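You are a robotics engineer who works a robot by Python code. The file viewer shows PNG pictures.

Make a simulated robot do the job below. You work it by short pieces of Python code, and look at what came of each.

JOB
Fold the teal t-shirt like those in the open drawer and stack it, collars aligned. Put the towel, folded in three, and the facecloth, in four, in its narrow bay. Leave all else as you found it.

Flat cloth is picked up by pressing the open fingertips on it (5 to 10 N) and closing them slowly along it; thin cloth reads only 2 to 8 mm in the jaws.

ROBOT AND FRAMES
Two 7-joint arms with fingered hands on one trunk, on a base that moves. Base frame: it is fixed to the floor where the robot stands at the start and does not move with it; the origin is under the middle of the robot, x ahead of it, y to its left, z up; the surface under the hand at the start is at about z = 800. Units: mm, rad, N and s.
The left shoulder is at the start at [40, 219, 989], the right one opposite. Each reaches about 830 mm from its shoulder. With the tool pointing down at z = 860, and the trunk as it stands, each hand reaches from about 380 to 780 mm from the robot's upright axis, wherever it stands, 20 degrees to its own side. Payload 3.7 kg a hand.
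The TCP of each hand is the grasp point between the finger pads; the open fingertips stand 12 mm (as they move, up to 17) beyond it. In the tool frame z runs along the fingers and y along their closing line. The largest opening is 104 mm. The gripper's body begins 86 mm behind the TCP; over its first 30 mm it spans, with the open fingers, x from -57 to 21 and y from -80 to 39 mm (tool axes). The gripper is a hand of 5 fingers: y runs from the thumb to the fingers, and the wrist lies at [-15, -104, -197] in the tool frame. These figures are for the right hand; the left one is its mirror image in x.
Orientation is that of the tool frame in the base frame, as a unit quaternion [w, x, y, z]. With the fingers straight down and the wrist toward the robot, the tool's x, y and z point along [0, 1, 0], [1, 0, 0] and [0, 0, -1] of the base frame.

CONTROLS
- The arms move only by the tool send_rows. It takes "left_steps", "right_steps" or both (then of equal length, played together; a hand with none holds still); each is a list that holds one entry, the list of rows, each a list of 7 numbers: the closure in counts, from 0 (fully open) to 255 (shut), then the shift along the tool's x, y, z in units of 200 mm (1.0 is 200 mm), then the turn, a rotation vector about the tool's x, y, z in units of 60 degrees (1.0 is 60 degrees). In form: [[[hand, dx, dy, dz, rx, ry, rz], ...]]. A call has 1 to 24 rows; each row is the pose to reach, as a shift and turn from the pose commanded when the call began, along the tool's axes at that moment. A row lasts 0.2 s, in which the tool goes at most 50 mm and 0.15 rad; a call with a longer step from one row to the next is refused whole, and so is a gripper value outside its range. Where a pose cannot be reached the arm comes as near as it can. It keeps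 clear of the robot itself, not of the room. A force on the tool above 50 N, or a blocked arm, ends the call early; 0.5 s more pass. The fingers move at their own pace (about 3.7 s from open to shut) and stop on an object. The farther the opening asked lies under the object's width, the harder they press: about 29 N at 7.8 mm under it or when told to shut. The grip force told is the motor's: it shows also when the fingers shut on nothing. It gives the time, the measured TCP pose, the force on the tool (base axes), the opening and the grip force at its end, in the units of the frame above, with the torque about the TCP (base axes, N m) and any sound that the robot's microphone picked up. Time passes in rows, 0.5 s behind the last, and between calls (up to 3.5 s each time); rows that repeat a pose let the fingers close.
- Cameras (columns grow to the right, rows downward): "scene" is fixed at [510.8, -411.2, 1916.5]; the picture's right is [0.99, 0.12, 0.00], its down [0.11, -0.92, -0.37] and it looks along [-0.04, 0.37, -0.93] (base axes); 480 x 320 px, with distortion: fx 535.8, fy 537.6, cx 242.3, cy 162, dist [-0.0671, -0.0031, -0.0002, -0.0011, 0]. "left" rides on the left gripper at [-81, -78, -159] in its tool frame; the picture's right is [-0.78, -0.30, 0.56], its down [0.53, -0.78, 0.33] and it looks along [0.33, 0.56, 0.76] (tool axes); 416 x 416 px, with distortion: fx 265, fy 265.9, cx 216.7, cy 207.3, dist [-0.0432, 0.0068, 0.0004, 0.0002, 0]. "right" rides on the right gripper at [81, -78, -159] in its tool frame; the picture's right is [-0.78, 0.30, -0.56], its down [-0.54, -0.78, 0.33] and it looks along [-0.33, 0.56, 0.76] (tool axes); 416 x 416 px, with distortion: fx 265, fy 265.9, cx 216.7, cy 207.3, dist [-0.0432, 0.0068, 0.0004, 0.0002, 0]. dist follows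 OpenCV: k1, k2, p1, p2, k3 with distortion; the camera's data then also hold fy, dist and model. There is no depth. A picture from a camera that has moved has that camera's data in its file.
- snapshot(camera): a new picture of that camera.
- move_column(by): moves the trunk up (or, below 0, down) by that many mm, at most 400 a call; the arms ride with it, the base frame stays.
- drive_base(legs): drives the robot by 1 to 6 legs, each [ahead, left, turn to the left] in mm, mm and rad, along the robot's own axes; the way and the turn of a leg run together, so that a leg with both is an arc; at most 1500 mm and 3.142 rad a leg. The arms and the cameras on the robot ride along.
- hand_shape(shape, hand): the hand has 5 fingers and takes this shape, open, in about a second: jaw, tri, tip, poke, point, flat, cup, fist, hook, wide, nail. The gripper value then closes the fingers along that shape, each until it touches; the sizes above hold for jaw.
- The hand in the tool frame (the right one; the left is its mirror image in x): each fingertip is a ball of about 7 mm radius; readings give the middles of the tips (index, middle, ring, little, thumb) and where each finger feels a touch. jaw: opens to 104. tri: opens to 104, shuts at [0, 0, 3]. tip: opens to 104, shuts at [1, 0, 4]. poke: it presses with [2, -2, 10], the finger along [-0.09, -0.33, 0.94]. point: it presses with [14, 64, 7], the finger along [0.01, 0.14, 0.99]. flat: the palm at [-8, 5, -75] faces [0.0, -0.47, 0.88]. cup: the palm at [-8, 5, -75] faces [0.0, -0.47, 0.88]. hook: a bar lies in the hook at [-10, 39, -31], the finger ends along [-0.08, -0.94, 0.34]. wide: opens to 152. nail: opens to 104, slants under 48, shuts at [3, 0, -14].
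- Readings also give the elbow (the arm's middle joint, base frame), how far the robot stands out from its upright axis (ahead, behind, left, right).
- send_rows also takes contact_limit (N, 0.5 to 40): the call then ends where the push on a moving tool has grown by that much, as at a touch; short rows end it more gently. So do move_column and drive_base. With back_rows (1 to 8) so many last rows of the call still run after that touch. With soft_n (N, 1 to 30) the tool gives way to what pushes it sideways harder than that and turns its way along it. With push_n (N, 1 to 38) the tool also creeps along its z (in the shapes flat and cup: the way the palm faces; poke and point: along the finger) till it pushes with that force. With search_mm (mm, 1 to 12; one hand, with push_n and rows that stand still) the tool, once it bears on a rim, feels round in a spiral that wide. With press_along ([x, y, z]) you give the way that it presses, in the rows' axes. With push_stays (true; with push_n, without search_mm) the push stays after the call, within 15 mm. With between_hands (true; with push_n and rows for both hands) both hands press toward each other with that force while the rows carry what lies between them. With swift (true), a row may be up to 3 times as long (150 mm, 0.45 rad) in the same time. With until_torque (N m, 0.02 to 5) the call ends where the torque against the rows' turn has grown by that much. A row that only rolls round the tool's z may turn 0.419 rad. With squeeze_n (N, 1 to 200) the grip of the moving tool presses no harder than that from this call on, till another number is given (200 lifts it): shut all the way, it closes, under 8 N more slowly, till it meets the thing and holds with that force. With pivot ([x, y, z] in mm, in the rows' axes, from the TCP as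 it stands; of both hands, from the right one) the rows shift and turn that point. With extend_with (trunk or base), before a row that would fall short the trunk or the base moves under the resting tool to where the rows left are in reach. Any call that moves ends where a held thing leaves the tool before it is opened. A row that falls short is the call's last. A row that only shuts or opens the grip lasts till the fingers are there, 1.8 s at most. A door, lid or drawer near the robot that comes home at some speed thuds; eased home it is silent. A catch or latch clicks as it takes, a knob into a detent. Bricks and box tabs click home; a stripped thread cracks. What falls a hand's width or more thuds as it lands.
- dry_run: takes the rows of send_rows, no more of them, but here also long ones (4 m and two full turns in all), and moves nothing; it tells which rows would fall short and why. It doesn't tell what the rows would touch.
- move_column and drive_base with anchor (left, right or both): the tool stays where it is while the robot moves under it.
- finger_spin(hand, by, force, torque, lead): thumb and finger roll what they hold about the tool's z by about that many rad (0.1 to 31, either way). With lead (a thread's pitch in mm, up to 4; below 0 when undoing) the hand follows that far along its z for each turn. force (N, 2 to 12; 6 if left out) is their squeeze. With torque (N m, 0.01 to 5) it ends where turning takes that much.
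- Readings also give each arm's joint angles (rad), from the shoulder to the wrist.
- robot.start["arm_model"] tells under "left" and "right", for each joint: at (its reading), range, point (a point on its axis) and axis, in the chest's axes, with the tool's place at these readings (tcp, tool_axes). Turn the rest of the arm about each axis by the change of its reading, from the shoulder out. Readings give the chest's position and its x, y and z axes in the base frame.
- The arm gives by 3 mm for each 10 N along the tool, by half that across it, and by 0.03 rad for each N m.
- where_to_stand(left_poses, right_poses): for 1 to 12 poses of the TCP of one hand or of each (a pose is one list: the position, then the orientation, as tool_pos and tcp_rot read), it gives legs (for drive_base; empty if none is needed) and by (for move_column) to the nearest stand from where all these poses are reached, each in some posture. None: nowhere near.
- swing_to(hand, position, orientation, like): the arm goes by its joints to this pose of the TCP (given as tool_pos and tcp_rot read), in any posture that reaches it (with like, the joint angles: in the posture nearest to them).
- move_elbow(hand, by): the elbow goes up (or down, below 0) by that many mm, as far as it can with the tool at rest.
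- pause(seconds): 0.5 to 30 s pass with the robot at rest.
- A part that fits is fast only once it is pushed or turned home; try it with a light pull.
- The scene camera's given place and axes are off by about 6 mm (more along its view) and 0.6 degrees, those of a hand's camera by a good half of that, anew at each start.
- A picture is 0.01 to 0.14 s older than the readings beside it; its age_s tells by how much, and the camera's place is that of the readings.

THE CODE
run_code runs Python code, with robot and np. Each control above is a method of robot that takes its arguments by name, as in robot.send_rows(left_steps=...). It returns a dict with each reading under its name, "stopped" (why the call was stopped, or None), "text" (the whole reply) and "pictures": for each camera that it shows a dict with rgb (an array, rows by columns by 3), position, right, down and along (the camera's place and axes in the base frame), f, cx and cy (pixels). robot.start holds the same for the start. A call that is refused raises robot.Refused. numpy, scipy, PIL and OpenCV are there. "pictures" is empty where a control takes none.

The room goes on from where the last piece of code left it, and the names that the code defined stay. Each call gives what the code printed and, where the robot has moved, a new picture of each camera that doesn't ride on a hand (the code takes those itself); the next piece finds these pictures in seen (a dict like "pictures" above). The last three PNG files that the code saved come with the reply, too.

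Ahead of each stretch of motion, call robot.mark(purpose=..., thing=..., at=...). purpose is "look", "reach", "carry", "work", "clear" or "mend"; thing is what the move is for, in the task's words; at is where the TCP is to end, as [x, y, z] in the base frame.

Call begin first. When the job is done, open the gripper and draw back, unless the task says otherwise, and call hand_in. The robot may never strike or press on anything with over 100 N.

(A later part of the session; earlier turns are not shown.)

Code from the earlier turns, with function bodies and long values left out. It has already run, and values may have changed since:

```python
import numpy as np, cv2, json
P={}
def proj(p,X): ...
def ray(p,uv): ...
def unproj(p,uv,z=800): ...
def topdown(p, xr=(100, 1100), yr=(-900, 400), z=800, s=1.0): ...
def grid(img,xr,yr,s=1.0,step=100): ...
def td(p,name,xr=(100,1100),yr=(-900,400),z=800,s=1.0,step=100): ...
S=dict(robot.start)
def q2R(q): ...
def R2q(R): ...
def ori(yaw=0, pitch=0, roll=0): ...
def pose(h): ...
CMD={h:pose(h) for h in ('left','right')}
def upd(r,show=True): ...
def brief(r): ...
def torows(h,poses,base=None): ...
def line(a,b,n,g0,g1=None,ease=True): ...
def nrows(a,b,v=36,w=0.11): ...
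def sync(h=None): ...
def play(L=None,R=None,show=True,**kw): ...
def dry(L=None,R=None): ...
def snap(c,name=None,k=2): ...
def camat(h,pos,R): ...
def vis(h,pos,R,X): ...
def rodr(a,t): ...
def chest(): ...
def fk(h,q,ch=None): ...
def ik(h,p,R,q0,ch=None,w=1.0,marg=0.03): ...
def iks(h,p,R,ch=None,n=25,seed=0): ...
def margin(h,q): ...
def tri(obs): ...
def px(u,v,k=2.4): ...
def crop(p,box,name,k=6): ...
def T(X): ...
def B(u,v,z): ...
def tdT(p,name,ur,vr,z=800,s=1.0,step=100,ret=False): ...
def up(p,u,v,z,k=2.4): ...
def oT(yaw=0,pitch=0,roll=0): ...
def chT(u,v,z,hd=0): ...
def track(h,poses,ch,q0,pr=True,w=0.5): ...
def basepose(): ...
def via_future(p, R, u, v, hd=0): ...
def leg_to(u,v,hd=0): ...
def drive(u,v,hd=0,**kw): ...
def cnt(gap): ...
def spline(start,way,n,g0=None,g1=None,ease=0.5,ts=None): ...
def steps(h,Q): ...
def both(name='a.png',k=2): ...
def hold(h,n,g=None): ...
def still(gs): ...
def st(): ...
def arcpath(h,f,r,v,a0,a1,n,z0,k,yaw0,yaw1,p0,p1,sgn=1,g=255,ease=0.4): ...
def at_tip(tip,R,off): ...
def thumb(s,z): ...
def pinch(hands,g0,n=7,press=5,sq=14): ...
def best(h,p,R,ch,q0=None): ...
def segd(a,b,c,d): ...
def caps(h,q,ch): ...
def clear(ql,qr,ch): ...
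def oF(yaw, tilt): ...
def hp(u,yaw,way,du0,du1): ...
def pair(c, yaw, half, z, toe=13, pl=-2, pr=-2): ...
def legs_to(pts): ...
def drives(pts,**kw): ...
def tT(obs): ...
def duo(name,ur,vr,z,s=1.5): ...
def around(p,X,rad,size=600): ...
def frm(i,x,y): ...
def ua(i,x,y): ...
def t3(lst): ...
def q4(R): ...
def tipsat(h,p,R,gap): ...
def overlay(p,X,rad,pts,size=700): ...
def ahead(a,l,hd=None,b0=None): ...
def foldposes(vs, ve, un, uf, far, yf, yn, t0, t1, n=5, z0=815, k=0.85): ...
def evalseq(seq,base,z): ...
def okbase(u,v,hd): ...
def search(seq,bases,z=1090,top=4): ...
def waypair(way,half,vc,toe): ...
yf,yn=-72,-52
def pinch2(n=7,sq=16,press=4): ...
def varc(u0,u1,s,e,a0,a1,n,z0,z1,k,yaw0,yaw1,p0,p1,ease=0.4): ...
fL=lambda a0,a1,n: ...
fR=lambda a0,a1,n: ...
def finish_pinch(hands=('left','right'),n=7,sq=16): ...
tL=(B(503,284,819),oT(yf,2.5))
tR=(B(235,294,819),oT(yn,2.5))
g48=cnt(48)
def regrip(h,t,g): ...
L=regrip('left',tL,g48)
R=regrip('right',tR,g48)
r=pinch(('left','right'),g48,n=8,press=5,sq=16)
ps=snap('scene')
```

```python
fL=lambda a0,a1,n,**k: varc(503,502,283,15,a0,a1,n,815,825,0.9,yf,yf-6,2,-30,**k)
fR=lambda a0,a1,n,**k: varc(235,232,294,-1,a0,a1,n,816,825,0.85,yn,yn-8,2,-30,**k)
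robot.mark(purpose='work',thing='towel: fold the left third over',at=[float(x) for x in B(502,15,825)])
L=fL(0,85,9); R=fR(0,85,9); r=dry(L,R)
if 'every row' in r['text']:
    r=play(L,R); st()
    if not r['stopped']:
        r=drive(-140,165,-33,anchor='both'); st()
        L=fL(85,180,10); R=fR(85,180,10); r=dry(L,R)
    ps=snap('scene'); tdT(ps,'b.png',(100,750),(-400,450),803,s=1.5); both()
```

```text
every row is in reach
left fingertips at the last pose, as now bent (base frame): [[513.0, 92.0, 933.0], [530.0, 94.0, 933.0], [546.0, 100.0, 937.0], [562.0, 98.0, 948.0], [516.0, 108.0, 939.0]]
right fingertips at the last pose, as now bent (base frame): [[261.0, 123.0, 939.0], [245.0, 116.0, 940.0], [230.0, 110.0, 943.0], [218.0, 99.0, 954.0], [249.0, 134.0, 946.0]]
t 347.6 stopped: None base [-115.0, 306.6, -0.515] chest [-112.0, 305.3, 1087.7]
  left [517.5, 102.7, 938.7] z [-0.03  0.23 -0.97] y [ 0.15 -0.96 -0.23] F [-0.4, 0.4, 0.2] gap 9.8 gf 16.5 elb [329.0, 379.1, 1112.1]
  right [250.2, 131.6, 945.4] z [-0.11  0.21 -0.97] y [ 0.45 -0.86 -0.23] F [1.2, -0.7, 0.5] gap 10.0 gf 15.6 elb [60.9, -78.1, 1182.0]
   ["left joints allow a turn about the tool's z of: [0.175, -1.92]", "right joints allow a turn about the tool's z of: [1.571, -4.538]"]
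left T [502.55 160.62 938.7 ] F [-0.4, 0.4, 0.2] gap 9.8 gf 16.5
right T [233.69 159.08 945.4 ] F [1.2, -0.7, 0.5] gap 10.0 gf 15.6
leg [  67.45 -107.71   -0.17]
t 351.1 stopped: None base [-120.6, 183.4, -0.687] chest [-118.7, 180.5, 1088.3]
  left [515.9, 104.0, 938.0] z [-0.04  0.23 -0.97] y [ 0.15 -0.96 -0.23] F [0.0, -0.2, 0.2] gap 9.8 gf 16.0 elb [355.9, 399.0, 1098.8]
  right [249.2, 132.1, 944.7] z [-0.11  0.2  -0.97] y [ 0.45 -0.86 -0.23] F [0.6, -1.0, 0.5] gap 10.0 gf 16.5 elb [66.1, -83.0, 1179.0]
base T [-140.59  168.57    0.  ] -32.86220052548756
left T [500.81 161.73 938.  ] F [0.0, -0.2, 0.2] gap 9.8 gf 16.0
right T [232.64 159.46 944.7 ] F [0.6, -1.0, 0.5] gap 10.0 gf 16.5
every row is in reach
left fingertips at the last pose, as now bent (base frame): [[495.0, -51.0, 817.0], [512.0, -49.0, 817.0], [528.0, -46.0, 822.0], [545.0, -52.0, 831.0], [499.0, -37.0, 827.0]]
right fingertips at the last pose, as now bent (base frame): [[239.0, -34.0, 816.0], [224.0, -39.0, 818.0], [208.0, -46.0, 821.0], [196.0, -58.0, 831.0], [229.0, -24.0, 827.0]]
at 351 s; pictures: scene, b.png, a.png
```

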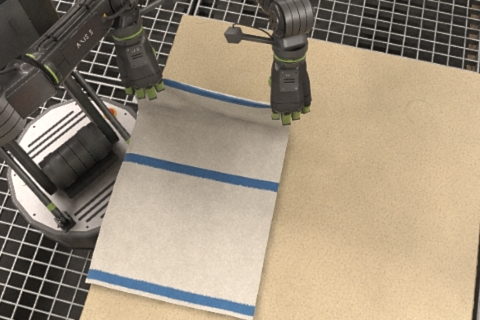

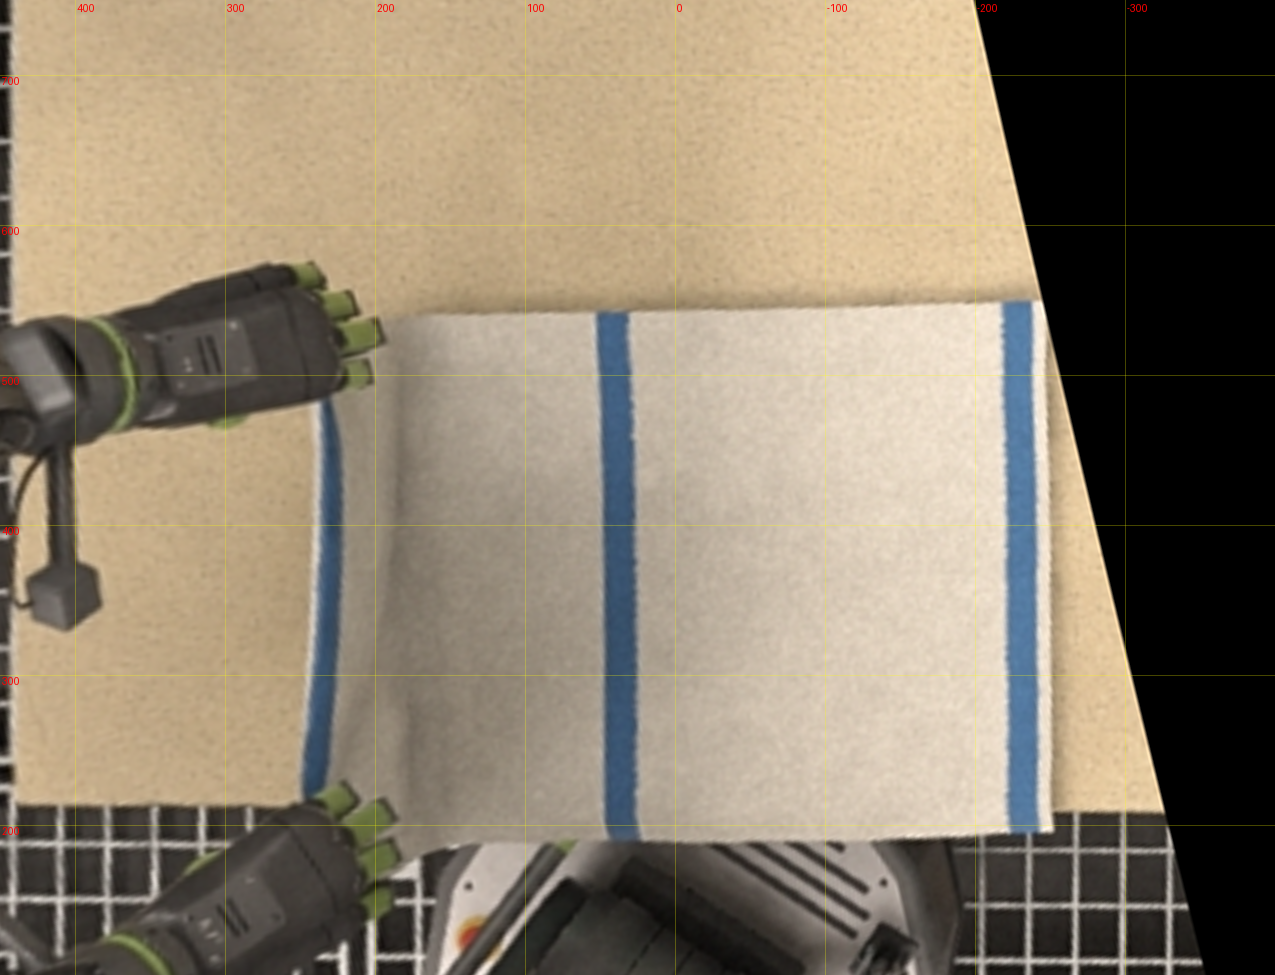

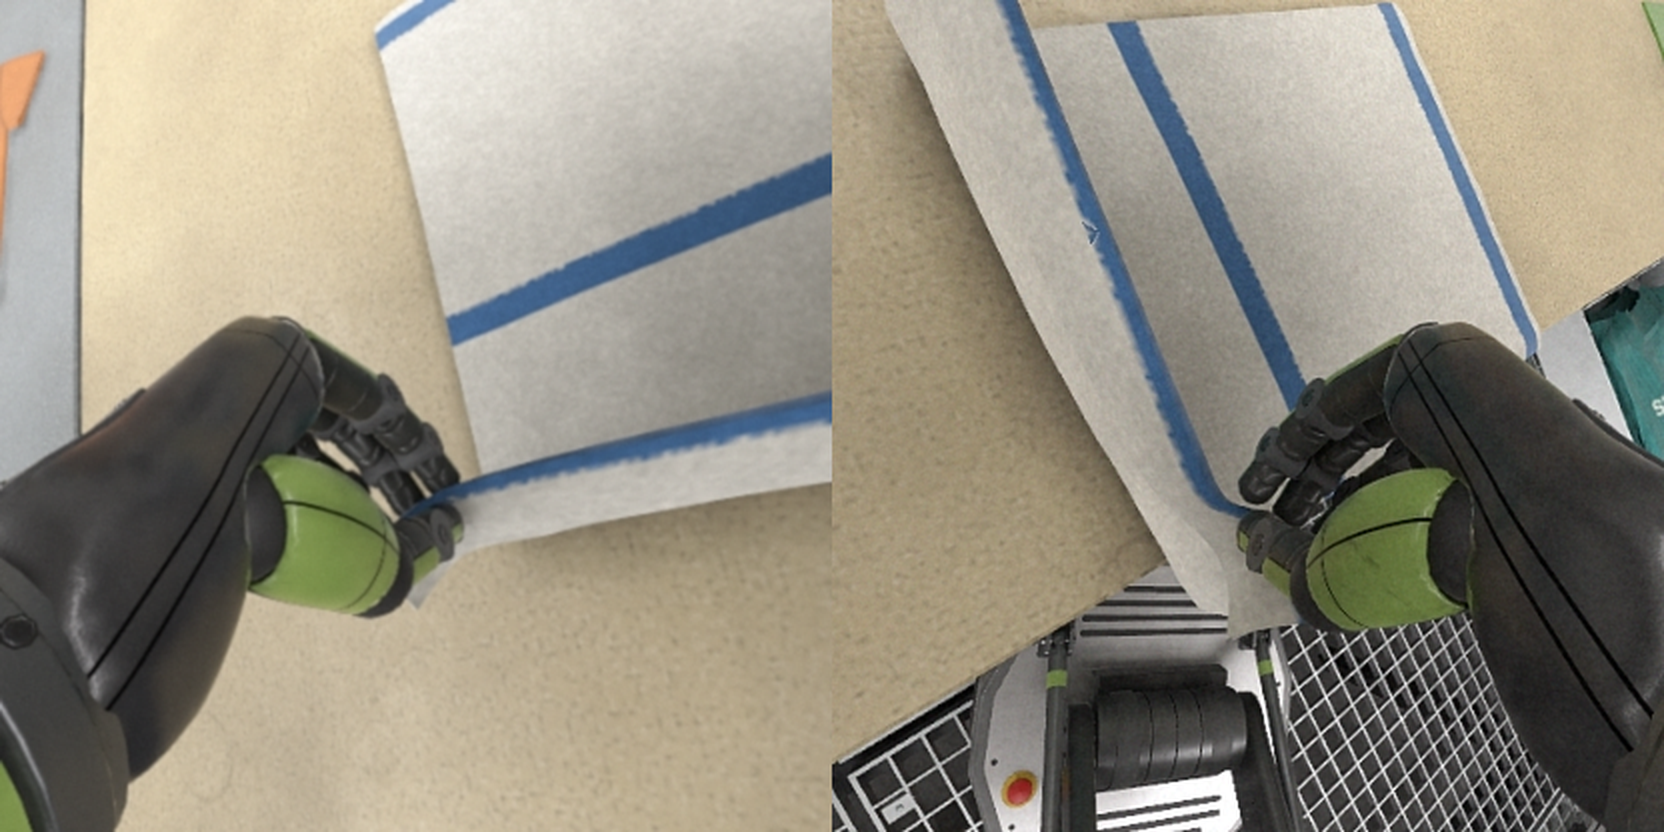

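```python
r=play(L,R); st()
ps=snap('scene'); tdT(ps,'b.png',(100,750),(-400,450),808,s=1.5); both()
```

```text
t 354.0 stopped: None base [-120.6, 183.5, -0.687] chest [-119.4, 178.2, 1088.5]
  left [500.7, -42.2, 825.6] z [-0.04  0.5  -0.87] y [ 0.09 -0.86 -0.5 ] F [-0.7, 0.1, 1.2] gap 6.5 gf 16.1 elb [330.8, 182.8, 1063.9]
  right [229.7, -27.8, 825.6] z [-0.2   0.46 -0.87] y [ 0.34 -0.8  -0.5 ] F [0.9, -1.1, 1.4] gap 9.9 gf 16.6 elb [-0.1, -234.0, 1085.9]
   ["left joints allow a turn about the tool's z of: [0.0, -1.745]", "right joints allow a turn about the tool's z of: [1.571, -3.316]"]
left T [502.26  14.75 825.6 ] F [-0.7, 0.1, 1.2] gap 6.5 gf 16.1
right T [231.37  -1.62 825.6 ] F [0.9, -1.1, 1.4] gap 9.9 gf 16.6
at 354 s; pictures: scene, b.png, a.png
```

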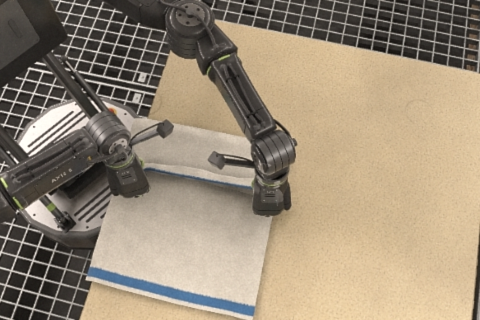

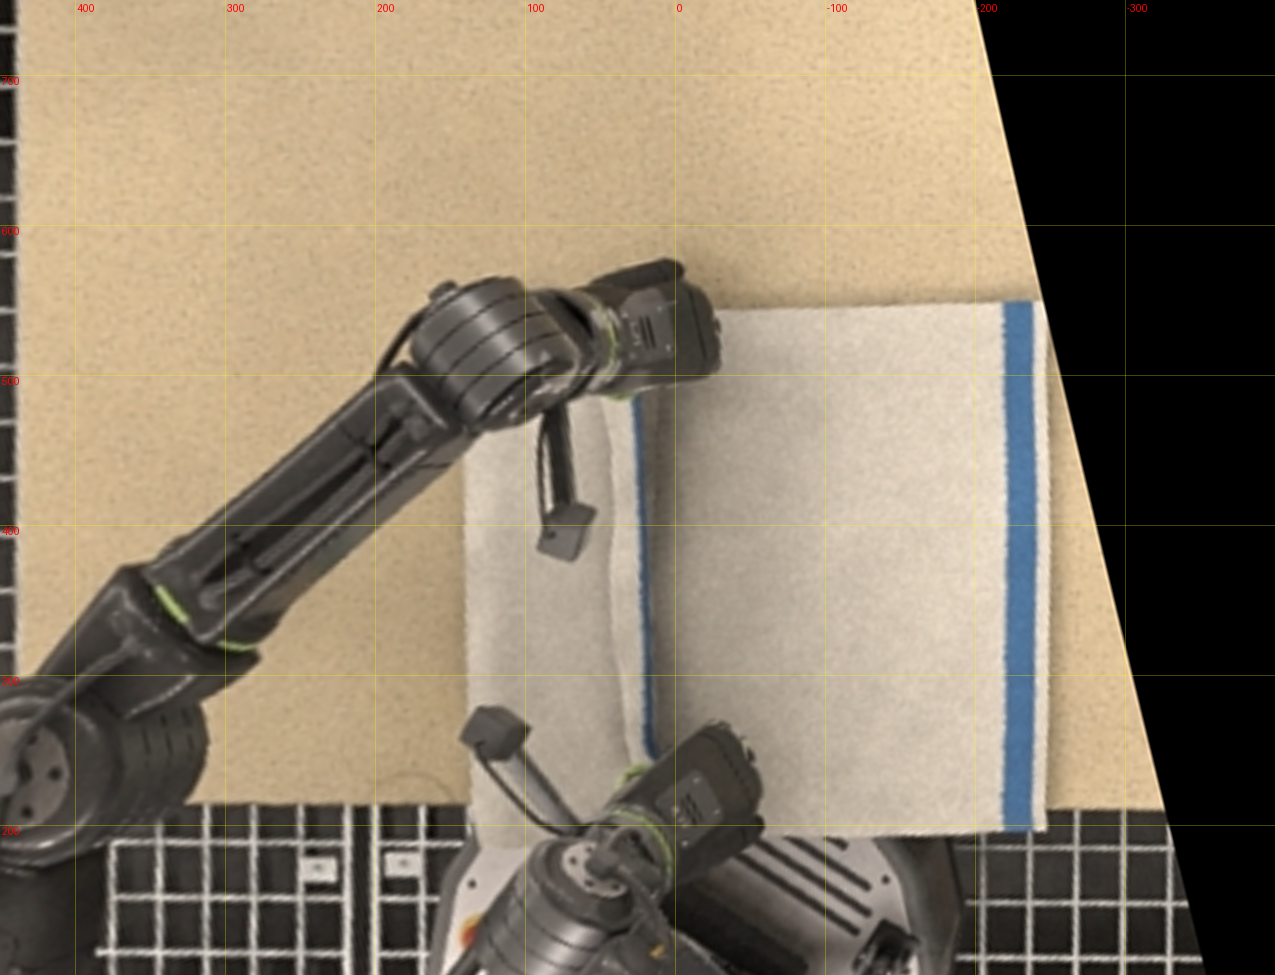

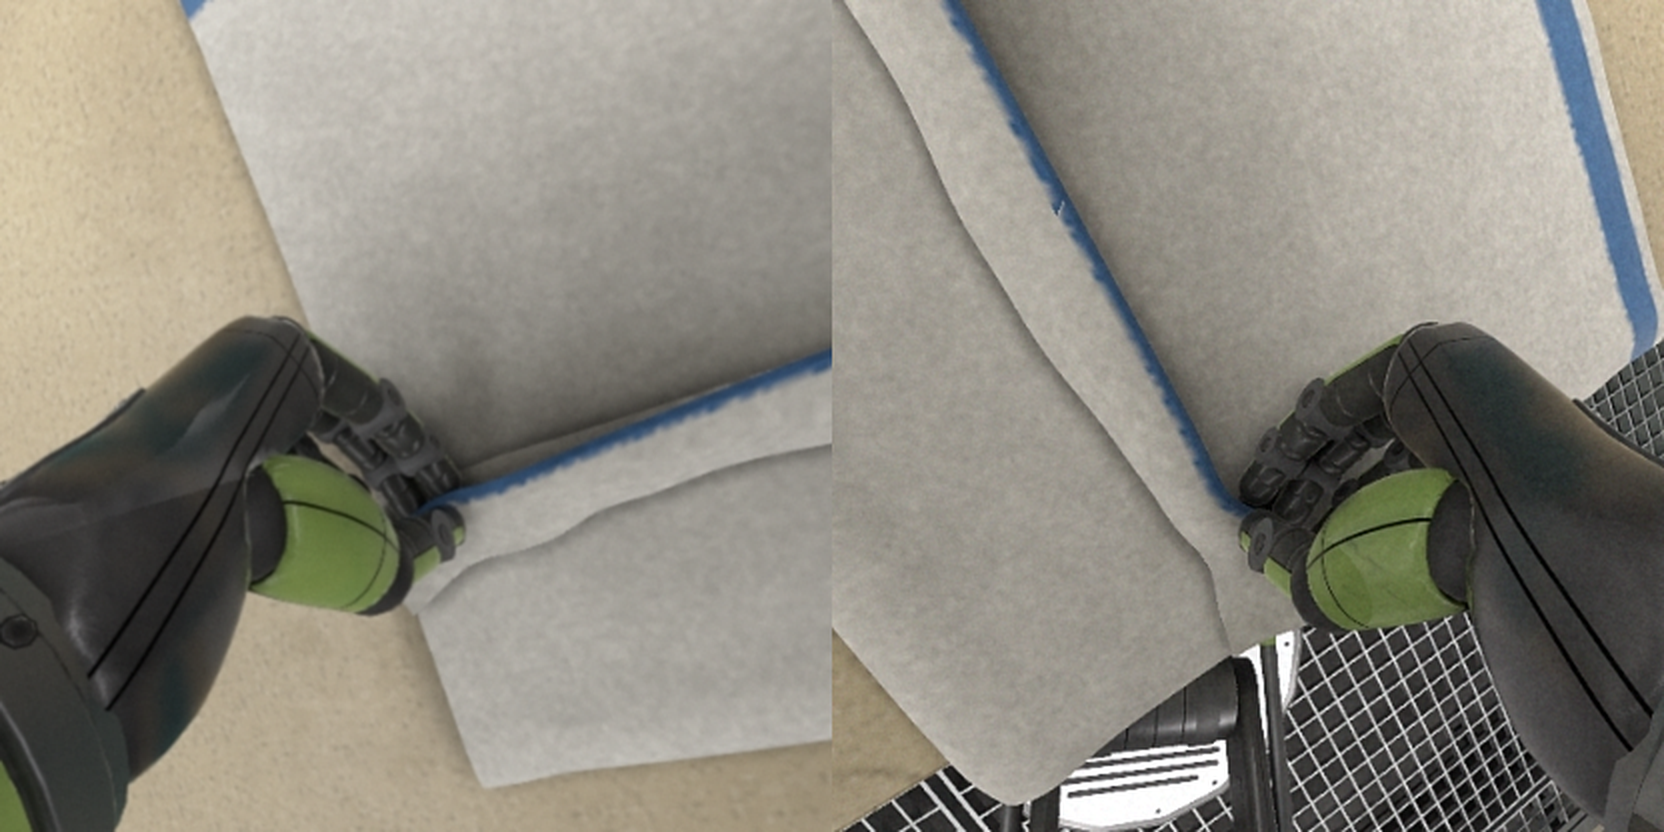

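```python
for z in (808,815,822):
    print(z,'fold far',up(P['left'],485,787,z,2),up(P['left'],830,740,z,2),'fold near',up(P['right'],1,632,z,2),up(P['right'],160,795,z,2))
print('ridge',up(P['left'],830,352,828,2),up(P['left'],600,440,828,2),up(P['right'],145,0,828,2),up(P['right'],300,300,828,2))
print('foot',up(P['left'],500,450,812,2),'edge',up(P['left'],830,445,814,2),up(P['left'],600,510,814,2),up(P['right'],130,220,814,2),up(P['right'],398,655,814,2))
print('right edge',up(P['left'],200,45,805,2),up(P['right'],830,300,805,2),up(P['right'],760,0,805,2))
crop(ps,(110,100,300,230),'b.png',7)
```

```text
808 fold far [535.59 132.74 808.  ] [406.7  130.99 808.  ] fold near [263.92 138.35 808.  ] [182.66 130.25 808.  ]
815 fold far [531.56 127.47 815.  ] [407.32 125.79 815.  ] fold near [265.5  134.45 815.  ] [187.17 126.64 815.  ]
822 fold far [527.52 122.21 822.  ] [407.94 120.58 822.  ] fold near [267.09 130.56 822.  ] [191.67 123.04 822.  ]
ridge [373.02   6.19 828.  ] [440.09   8.56 828.  ] [410.05   8.39 828.  ] [317.32   6.47 828.  ]
foot [476.33   2.21 812.  ] edge [377.91  34.45 814.  ] [449.98  33.31 814.  ] [360.99  40.98 814.  ] [181.65  32.53 814.  ]
right edge [ 539.16 -211.07  805.  ] [ 207.79 -254.51  805.  ] [ 361.32 -259.49  805.  ]
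at 354 s; pictures: b.png
```

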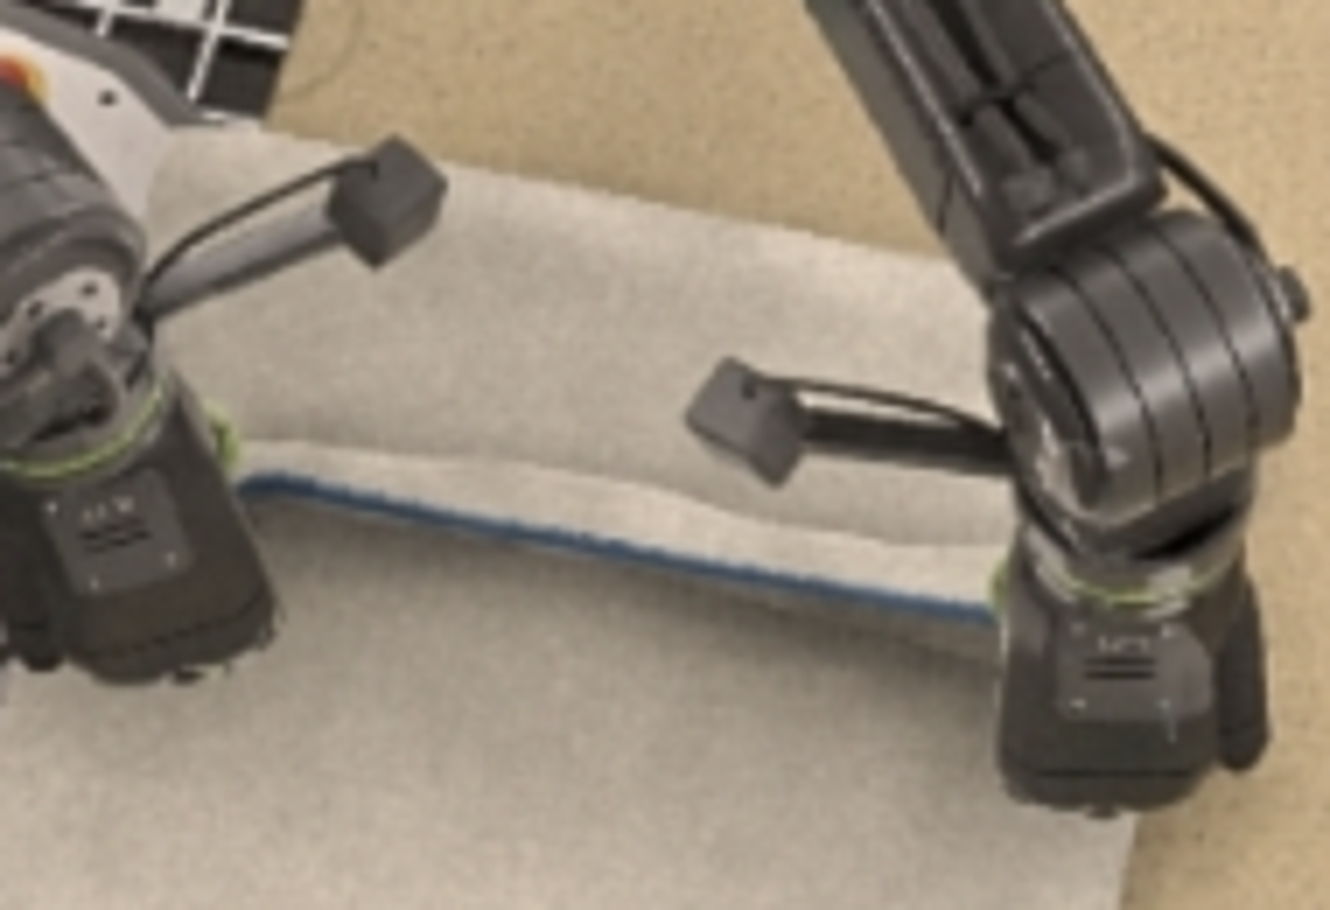

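```python
(pl0,Rl0),(pr0,Rr0)=CMD['left'],CMD['right']
eL=(B(503,36,825),Rl0); eR=(B(233,23,825),Rr0)
L=spline(CMD['left'],[(B(503,32,862),Rl0),(B(503,50,868),Rl0),(B(503,42,845),Rl0),eL],9,255); R=spline(CMD['right'],[(B(233,18,862),Rr0),(B(233,37,868),Rr0),(B(233,29,845),Rr0),eR],9,255)
r=dry(L,R)
if 'every row' in r['text']: r=play(L,R,show=False); print(r['stopped']); st()
ps=snap('scene'); tdT(ps,'b.png',(100,650),(-350,300),808,s=1.5); both()
```

```text
every row is in reach
left fingertips at the last pose, as now bent (base frame): [[499.0, -29.0, 816.0], [515.0, -27.0, 817.0], [531.0, -23.0, 822.0], [548.0, -30.0, 831.0], [502.0, -15.0, 826.0]]
right fingertips at the last pose, as now bent (base frame): [[243.0, -9.0, 816.0], [228.0, -15.0, 818.0], [212.0, -20.0, 821.0], [200.0, -34.0, 830.0], [233.0, 0.0, 827.0]]
None
left T [502.86  35.96 825.8 ] F [-0.1, 0.8, 2.5] gap 6.5 gf 16.0
right T [232.88  23.11 825.3 ] F [1.1, -1.0, 1.7] gap 9.9 gf 16.0
at 356 s; pictures: scene, b.png, a.png
```

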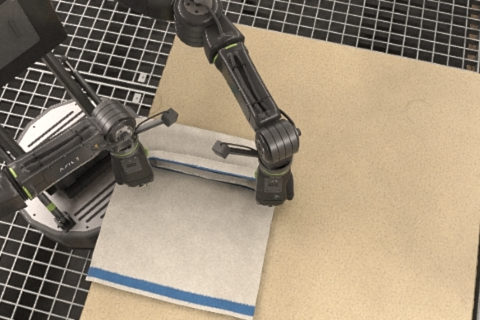

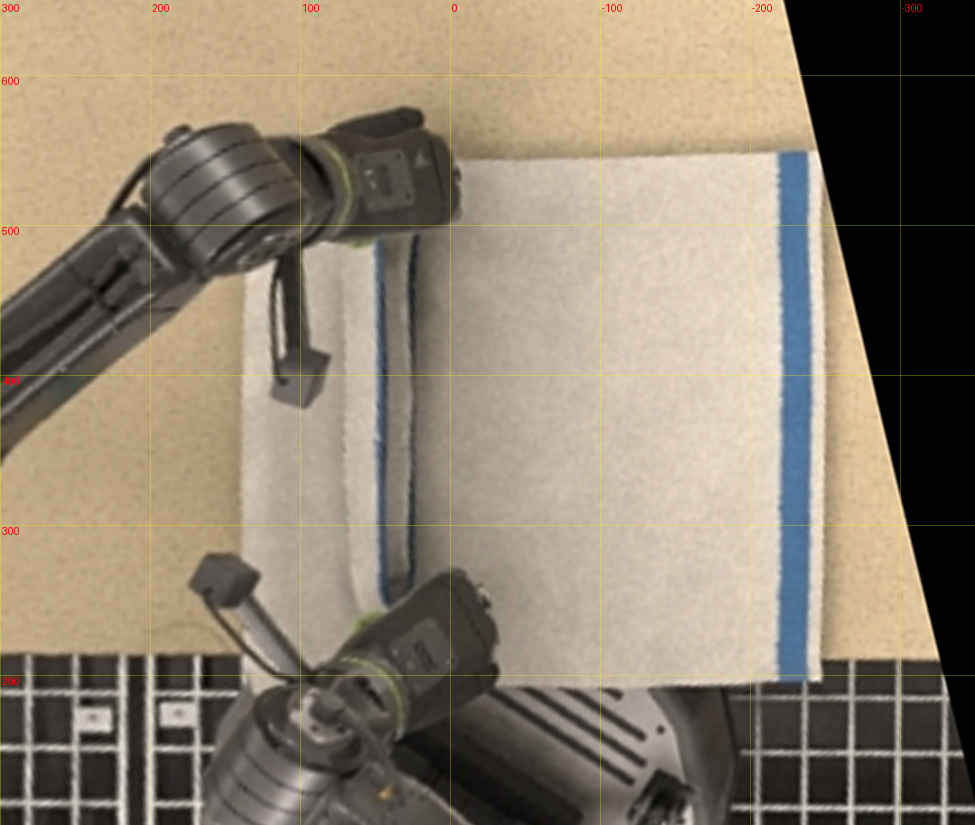

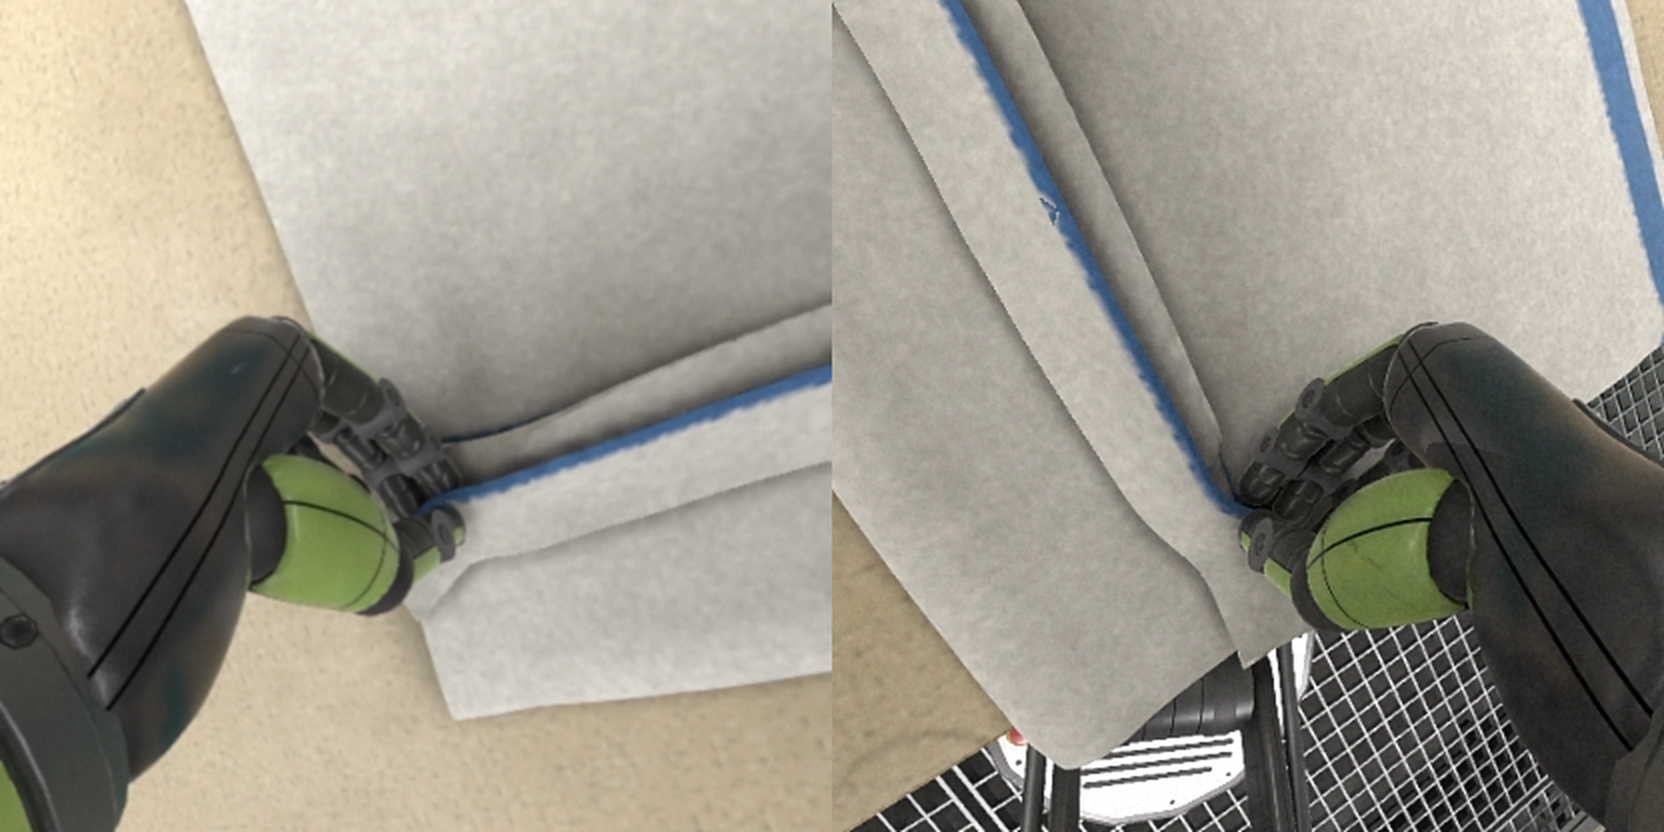

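```python
robot.mark(purpose='mend',thing='towel: lay the left third again, 25 mm shorter',at=[float(x) for x in B(503,40,825)])
def relay(u,e,yaw,R0):
    way=[(B(u,e+22,880),oT(yaw,-24)),(B(u,142,932),oT(yaw+2,-14)),(B(u,e+58,912),oT(yaw,-20)),(B(u,e+16,868),oT(yaw,-27)),(B(u,e,826),R0)]
    return way
L=spline(CMD['left'],relay(503,40,yf-5,Rl0),16,255,ts=[0,0.2,0.5,0.67,0.84,1]); R=spline(CMD['right'],relay(233,27,yn-7,Rr0),16,255,ts=[0,0.2,0.5,0.67,0.84,1])
print(steps('left',L),steps('right',R)); r=dry(L,R)
if 'every row' in r['text']: r=play(L,R,show=False); print(r['stopped']); st()
ps=snap('scene'); tdT(ps,'b.png',(100,650),(-350,300),808,s=1.5); both()
```

```text
(np.float64(31.3), 0.052) (np.float64(35.1), 0.052)
every row is in reach
left fingertips at the last pose, as now bent (base frame): [[500.0, -25.0, 816.0], [516.0, -23.0, 818.0], [532.0, -19.0, 822.0], [548.0, -26.0, 832.0], [503.0, -11.0, 826.0]]
right fingertips at the last pose, as now bent (base frame): [[243.0, -5.0, 817.0], [229.0, -11.0, 818.0], [212.0, -17.0, 822.0], [201.0, -30.0, 831.0], [233.0, 4.0, 828.0]]
None
left T [502.68  40.16 825.9 ] F [0.3, 0.7, 2.4] gap 6.3 gf 16.2
right T [233.77  27.64 825.5 ] F [1.0, -1.1, 2.3] gap 5.8 gf 16.0
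at 360 s; pictures: scene, b.png, a.png
```

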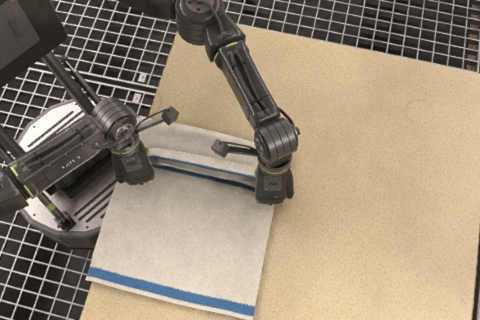

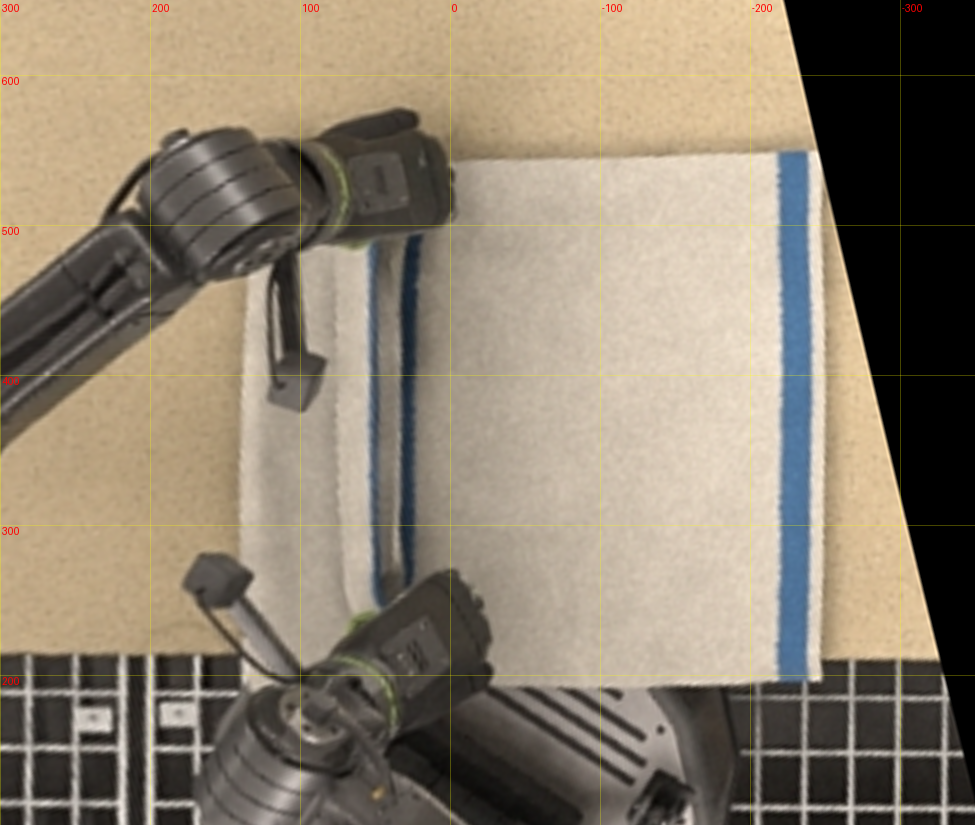

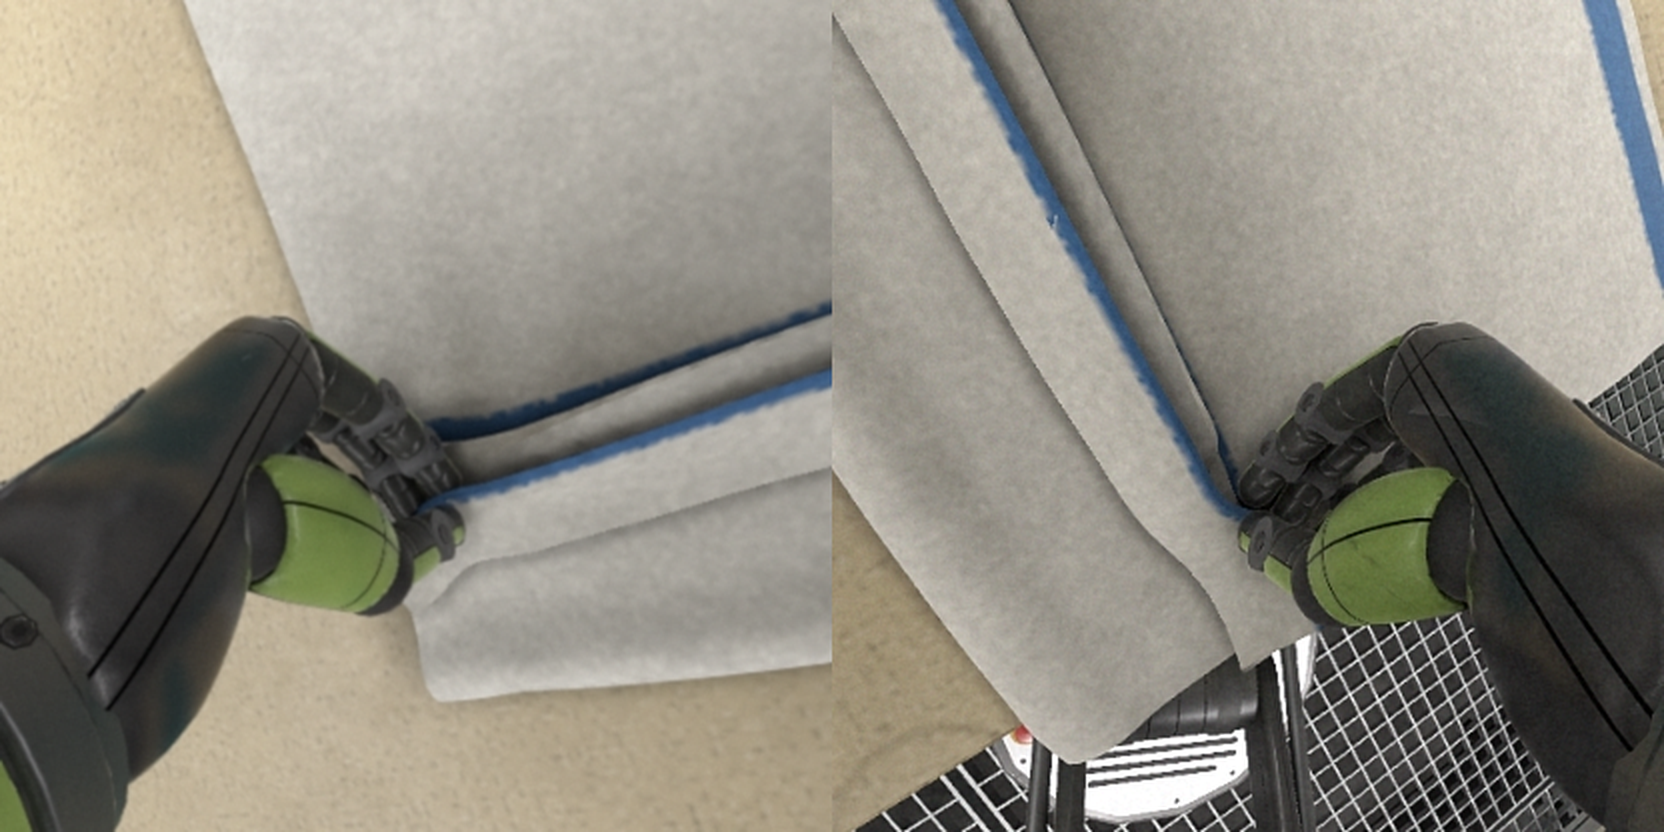

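```python
robot.mark(purpose='work',thing='towel: release the flap and brush its border flat',at=[float(x) for x in B(503,-90,828)])
g40=cnt(40)
def relsweep(h,u,e,yaw,R0,sg=-1,zs=826,length=105):
    a=(B(u,e,828),R0); Q=line(CMD[h],a,3,255)
    b_=(B(u,e+sg*2,831),oT(yaw,-22)); Q+=[(a[0]+[0,0,1],a[1],cnt(22))]
    c=(B(u,e+sg*6,zs+1),oT(yaw,3)); Q+=line((a[0]+[0,0,1],a[1]),c,5,cnt(22),g40,ease=False)
    d=(B(u,e+sg*length,zs),oT(yaw,3)); Q+=line(c,d,8,g40)
    return Q
L=relsweep('left',503,20,yf-6,Rl0); R=relsweep('right',233,8,yn-8,Rr0)
print(steps('left',L),steps('right',R)); r=dry(L,R)
if 'every row' in r['text']: r=play(L[:9],R[:9],show=False); print(r['stopped']); st()
ps=snap('scene'); tdT(ps,'b.png',(100,650),(-350,300),808,s=1.5); both()
```

```text
(np.float64(15.7), 0.115) (np.float64(15.7), 0.115)
every row is in reach
left fingertips at the last pose, as now bent (base frame): [[486.0, -153.0, 822.0], [502.0, -150.0, 823.0], [518.0, -145.0, 826.0], [534.0, -144.0, 838.0], [489.0, -135.0, 824.0]]
right fingertips at the last pose, as now bent (base frame): [[230.0, -132.0, 823.0], [214.0, -137.0, 824.0], [198.0, -140.0, 826.0], [184.0, -147.0, 839.0], [218.0, -120.0, 825.0]]
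None
left T [502.69  13.59 825.7 ] F [0.3, 0.3, 0.6] gap 41.9 gf 0.2
right T [232.4    1.72 827.6 ] F [0.9, -0.3, 1.6] gap 39.4 gf 0.1
at 363 s; pictures: scene, b.png, a.png
```

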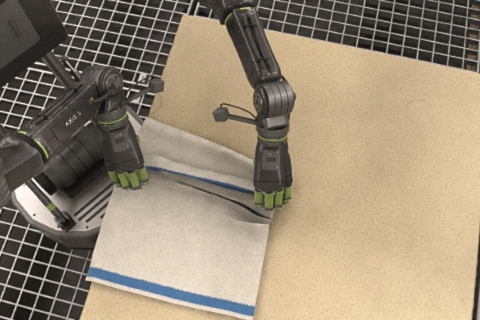

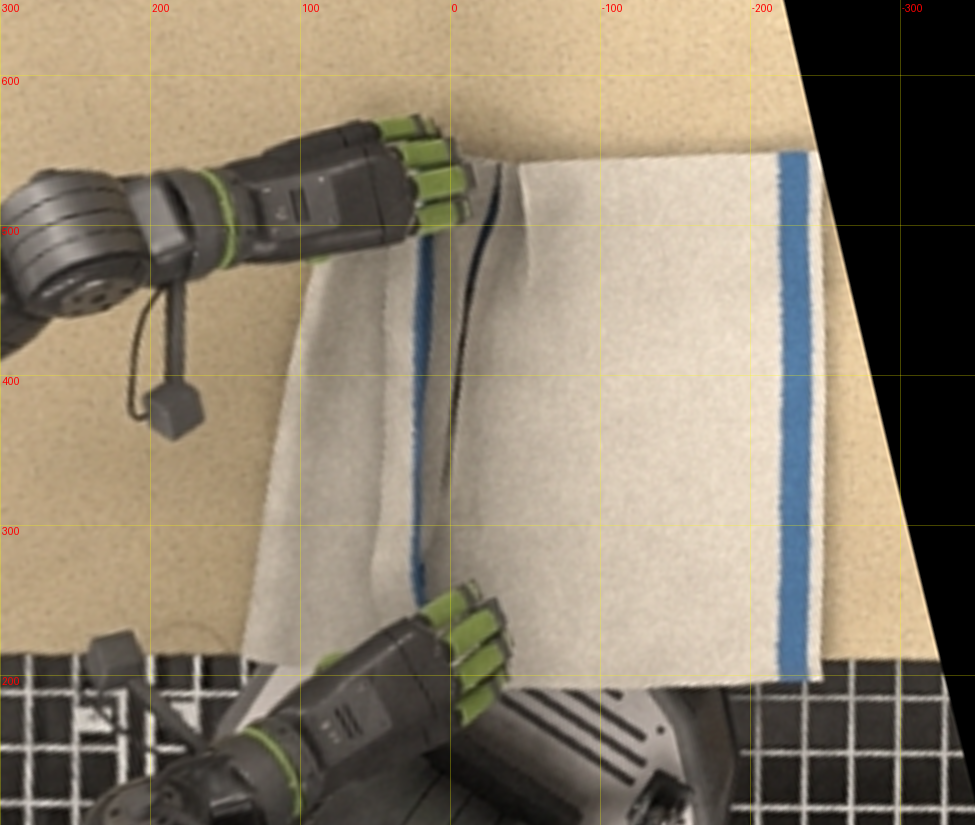

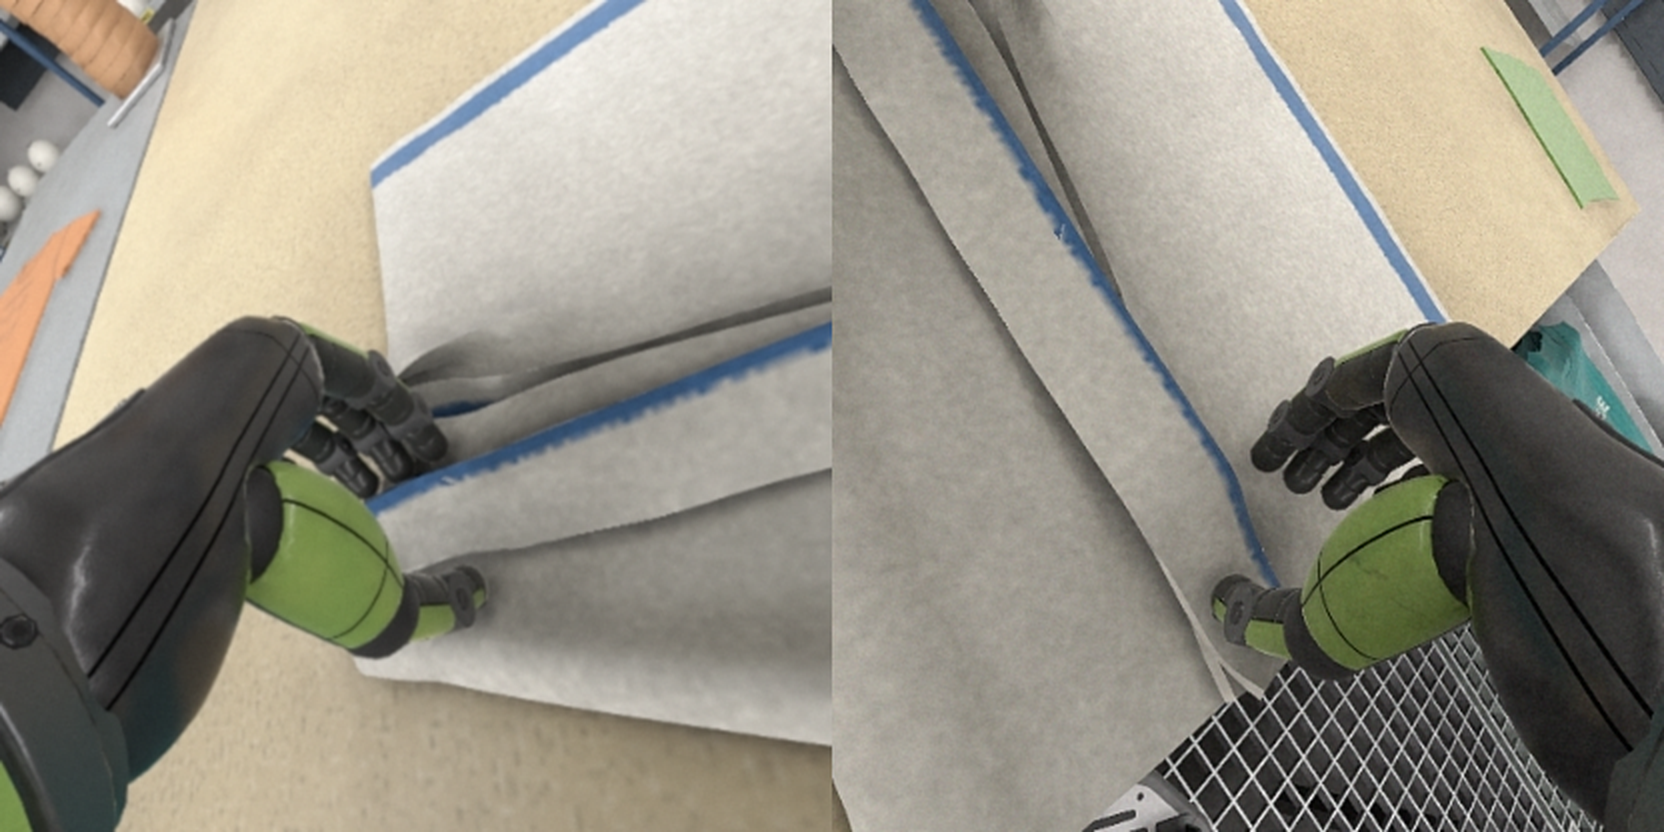

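```python
print('fold',[np.round(up(P['left'],x,y,813,2)) for x,y in [(360,672),(440,682),(600,712),(830,745)]],[np.round(up(P['right'],x,y,813,2)) for x,y in [(3,790),(15,830)]])
print('border edge',[np.round(up(P['left'],x,y,822,2)) for x,y in [(420,566),(600,535),(830,468)]],[np.round(up(P['right'],x,y,818,2)) for x,y in [(2,50),(150,290),(290,500),(365,630),(398,700)]])
print('apex',[np.round(up(P['left'],x,y,826,2)) for x,y in [(380,497),(600,410),(830,325)]],[np.round(up(P['right'],x,y,824,2)) for x,y in [(105,0),(285,300),(400,465),(445,580)]])
print('bulge',[np.round(up(P['left'],x,y,814,2)) for x,y in [(440,418),(600,362),(830,300)]])
print('stripe',np.round(up(P['left'],450,408,808,2)))
duo('b.png',(150,600),(-120,200),812,s=2)
```

```text
fold [array([554.,  60., 813.]), array([518.,  68., 813.]), array([464.,  83., 813.]), array([411.,  96., 813.])] [array([242., 133., 813.]), array([234., 135., 813.])]
border edge [array([516.,  30., 822.]), array([449.,  36., 822.]), array([387.,  36., 822.])] [array([445.,  44., 818.]), array([347.,  43., 818.]), array([263.,  40., 818.]), array([215.,  42., 818.]), array([190.,  46., 818.])]
apex [array([530.,  -0., 826.]), array([437.,  -1., 826.]), array([372.,   0., 826.])] [array([466.,  -0., 824.]), array([327.,   3., 824.]), array([253.,  -1., 824.]), array([210.,   9., 824.])]
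bulge [array([505., -32., 814.]), array([435., -26., 814.]), array([366., -14., 814.])]
stripe [503. -39. 808.]
at 363 s; pictures: b.png
```

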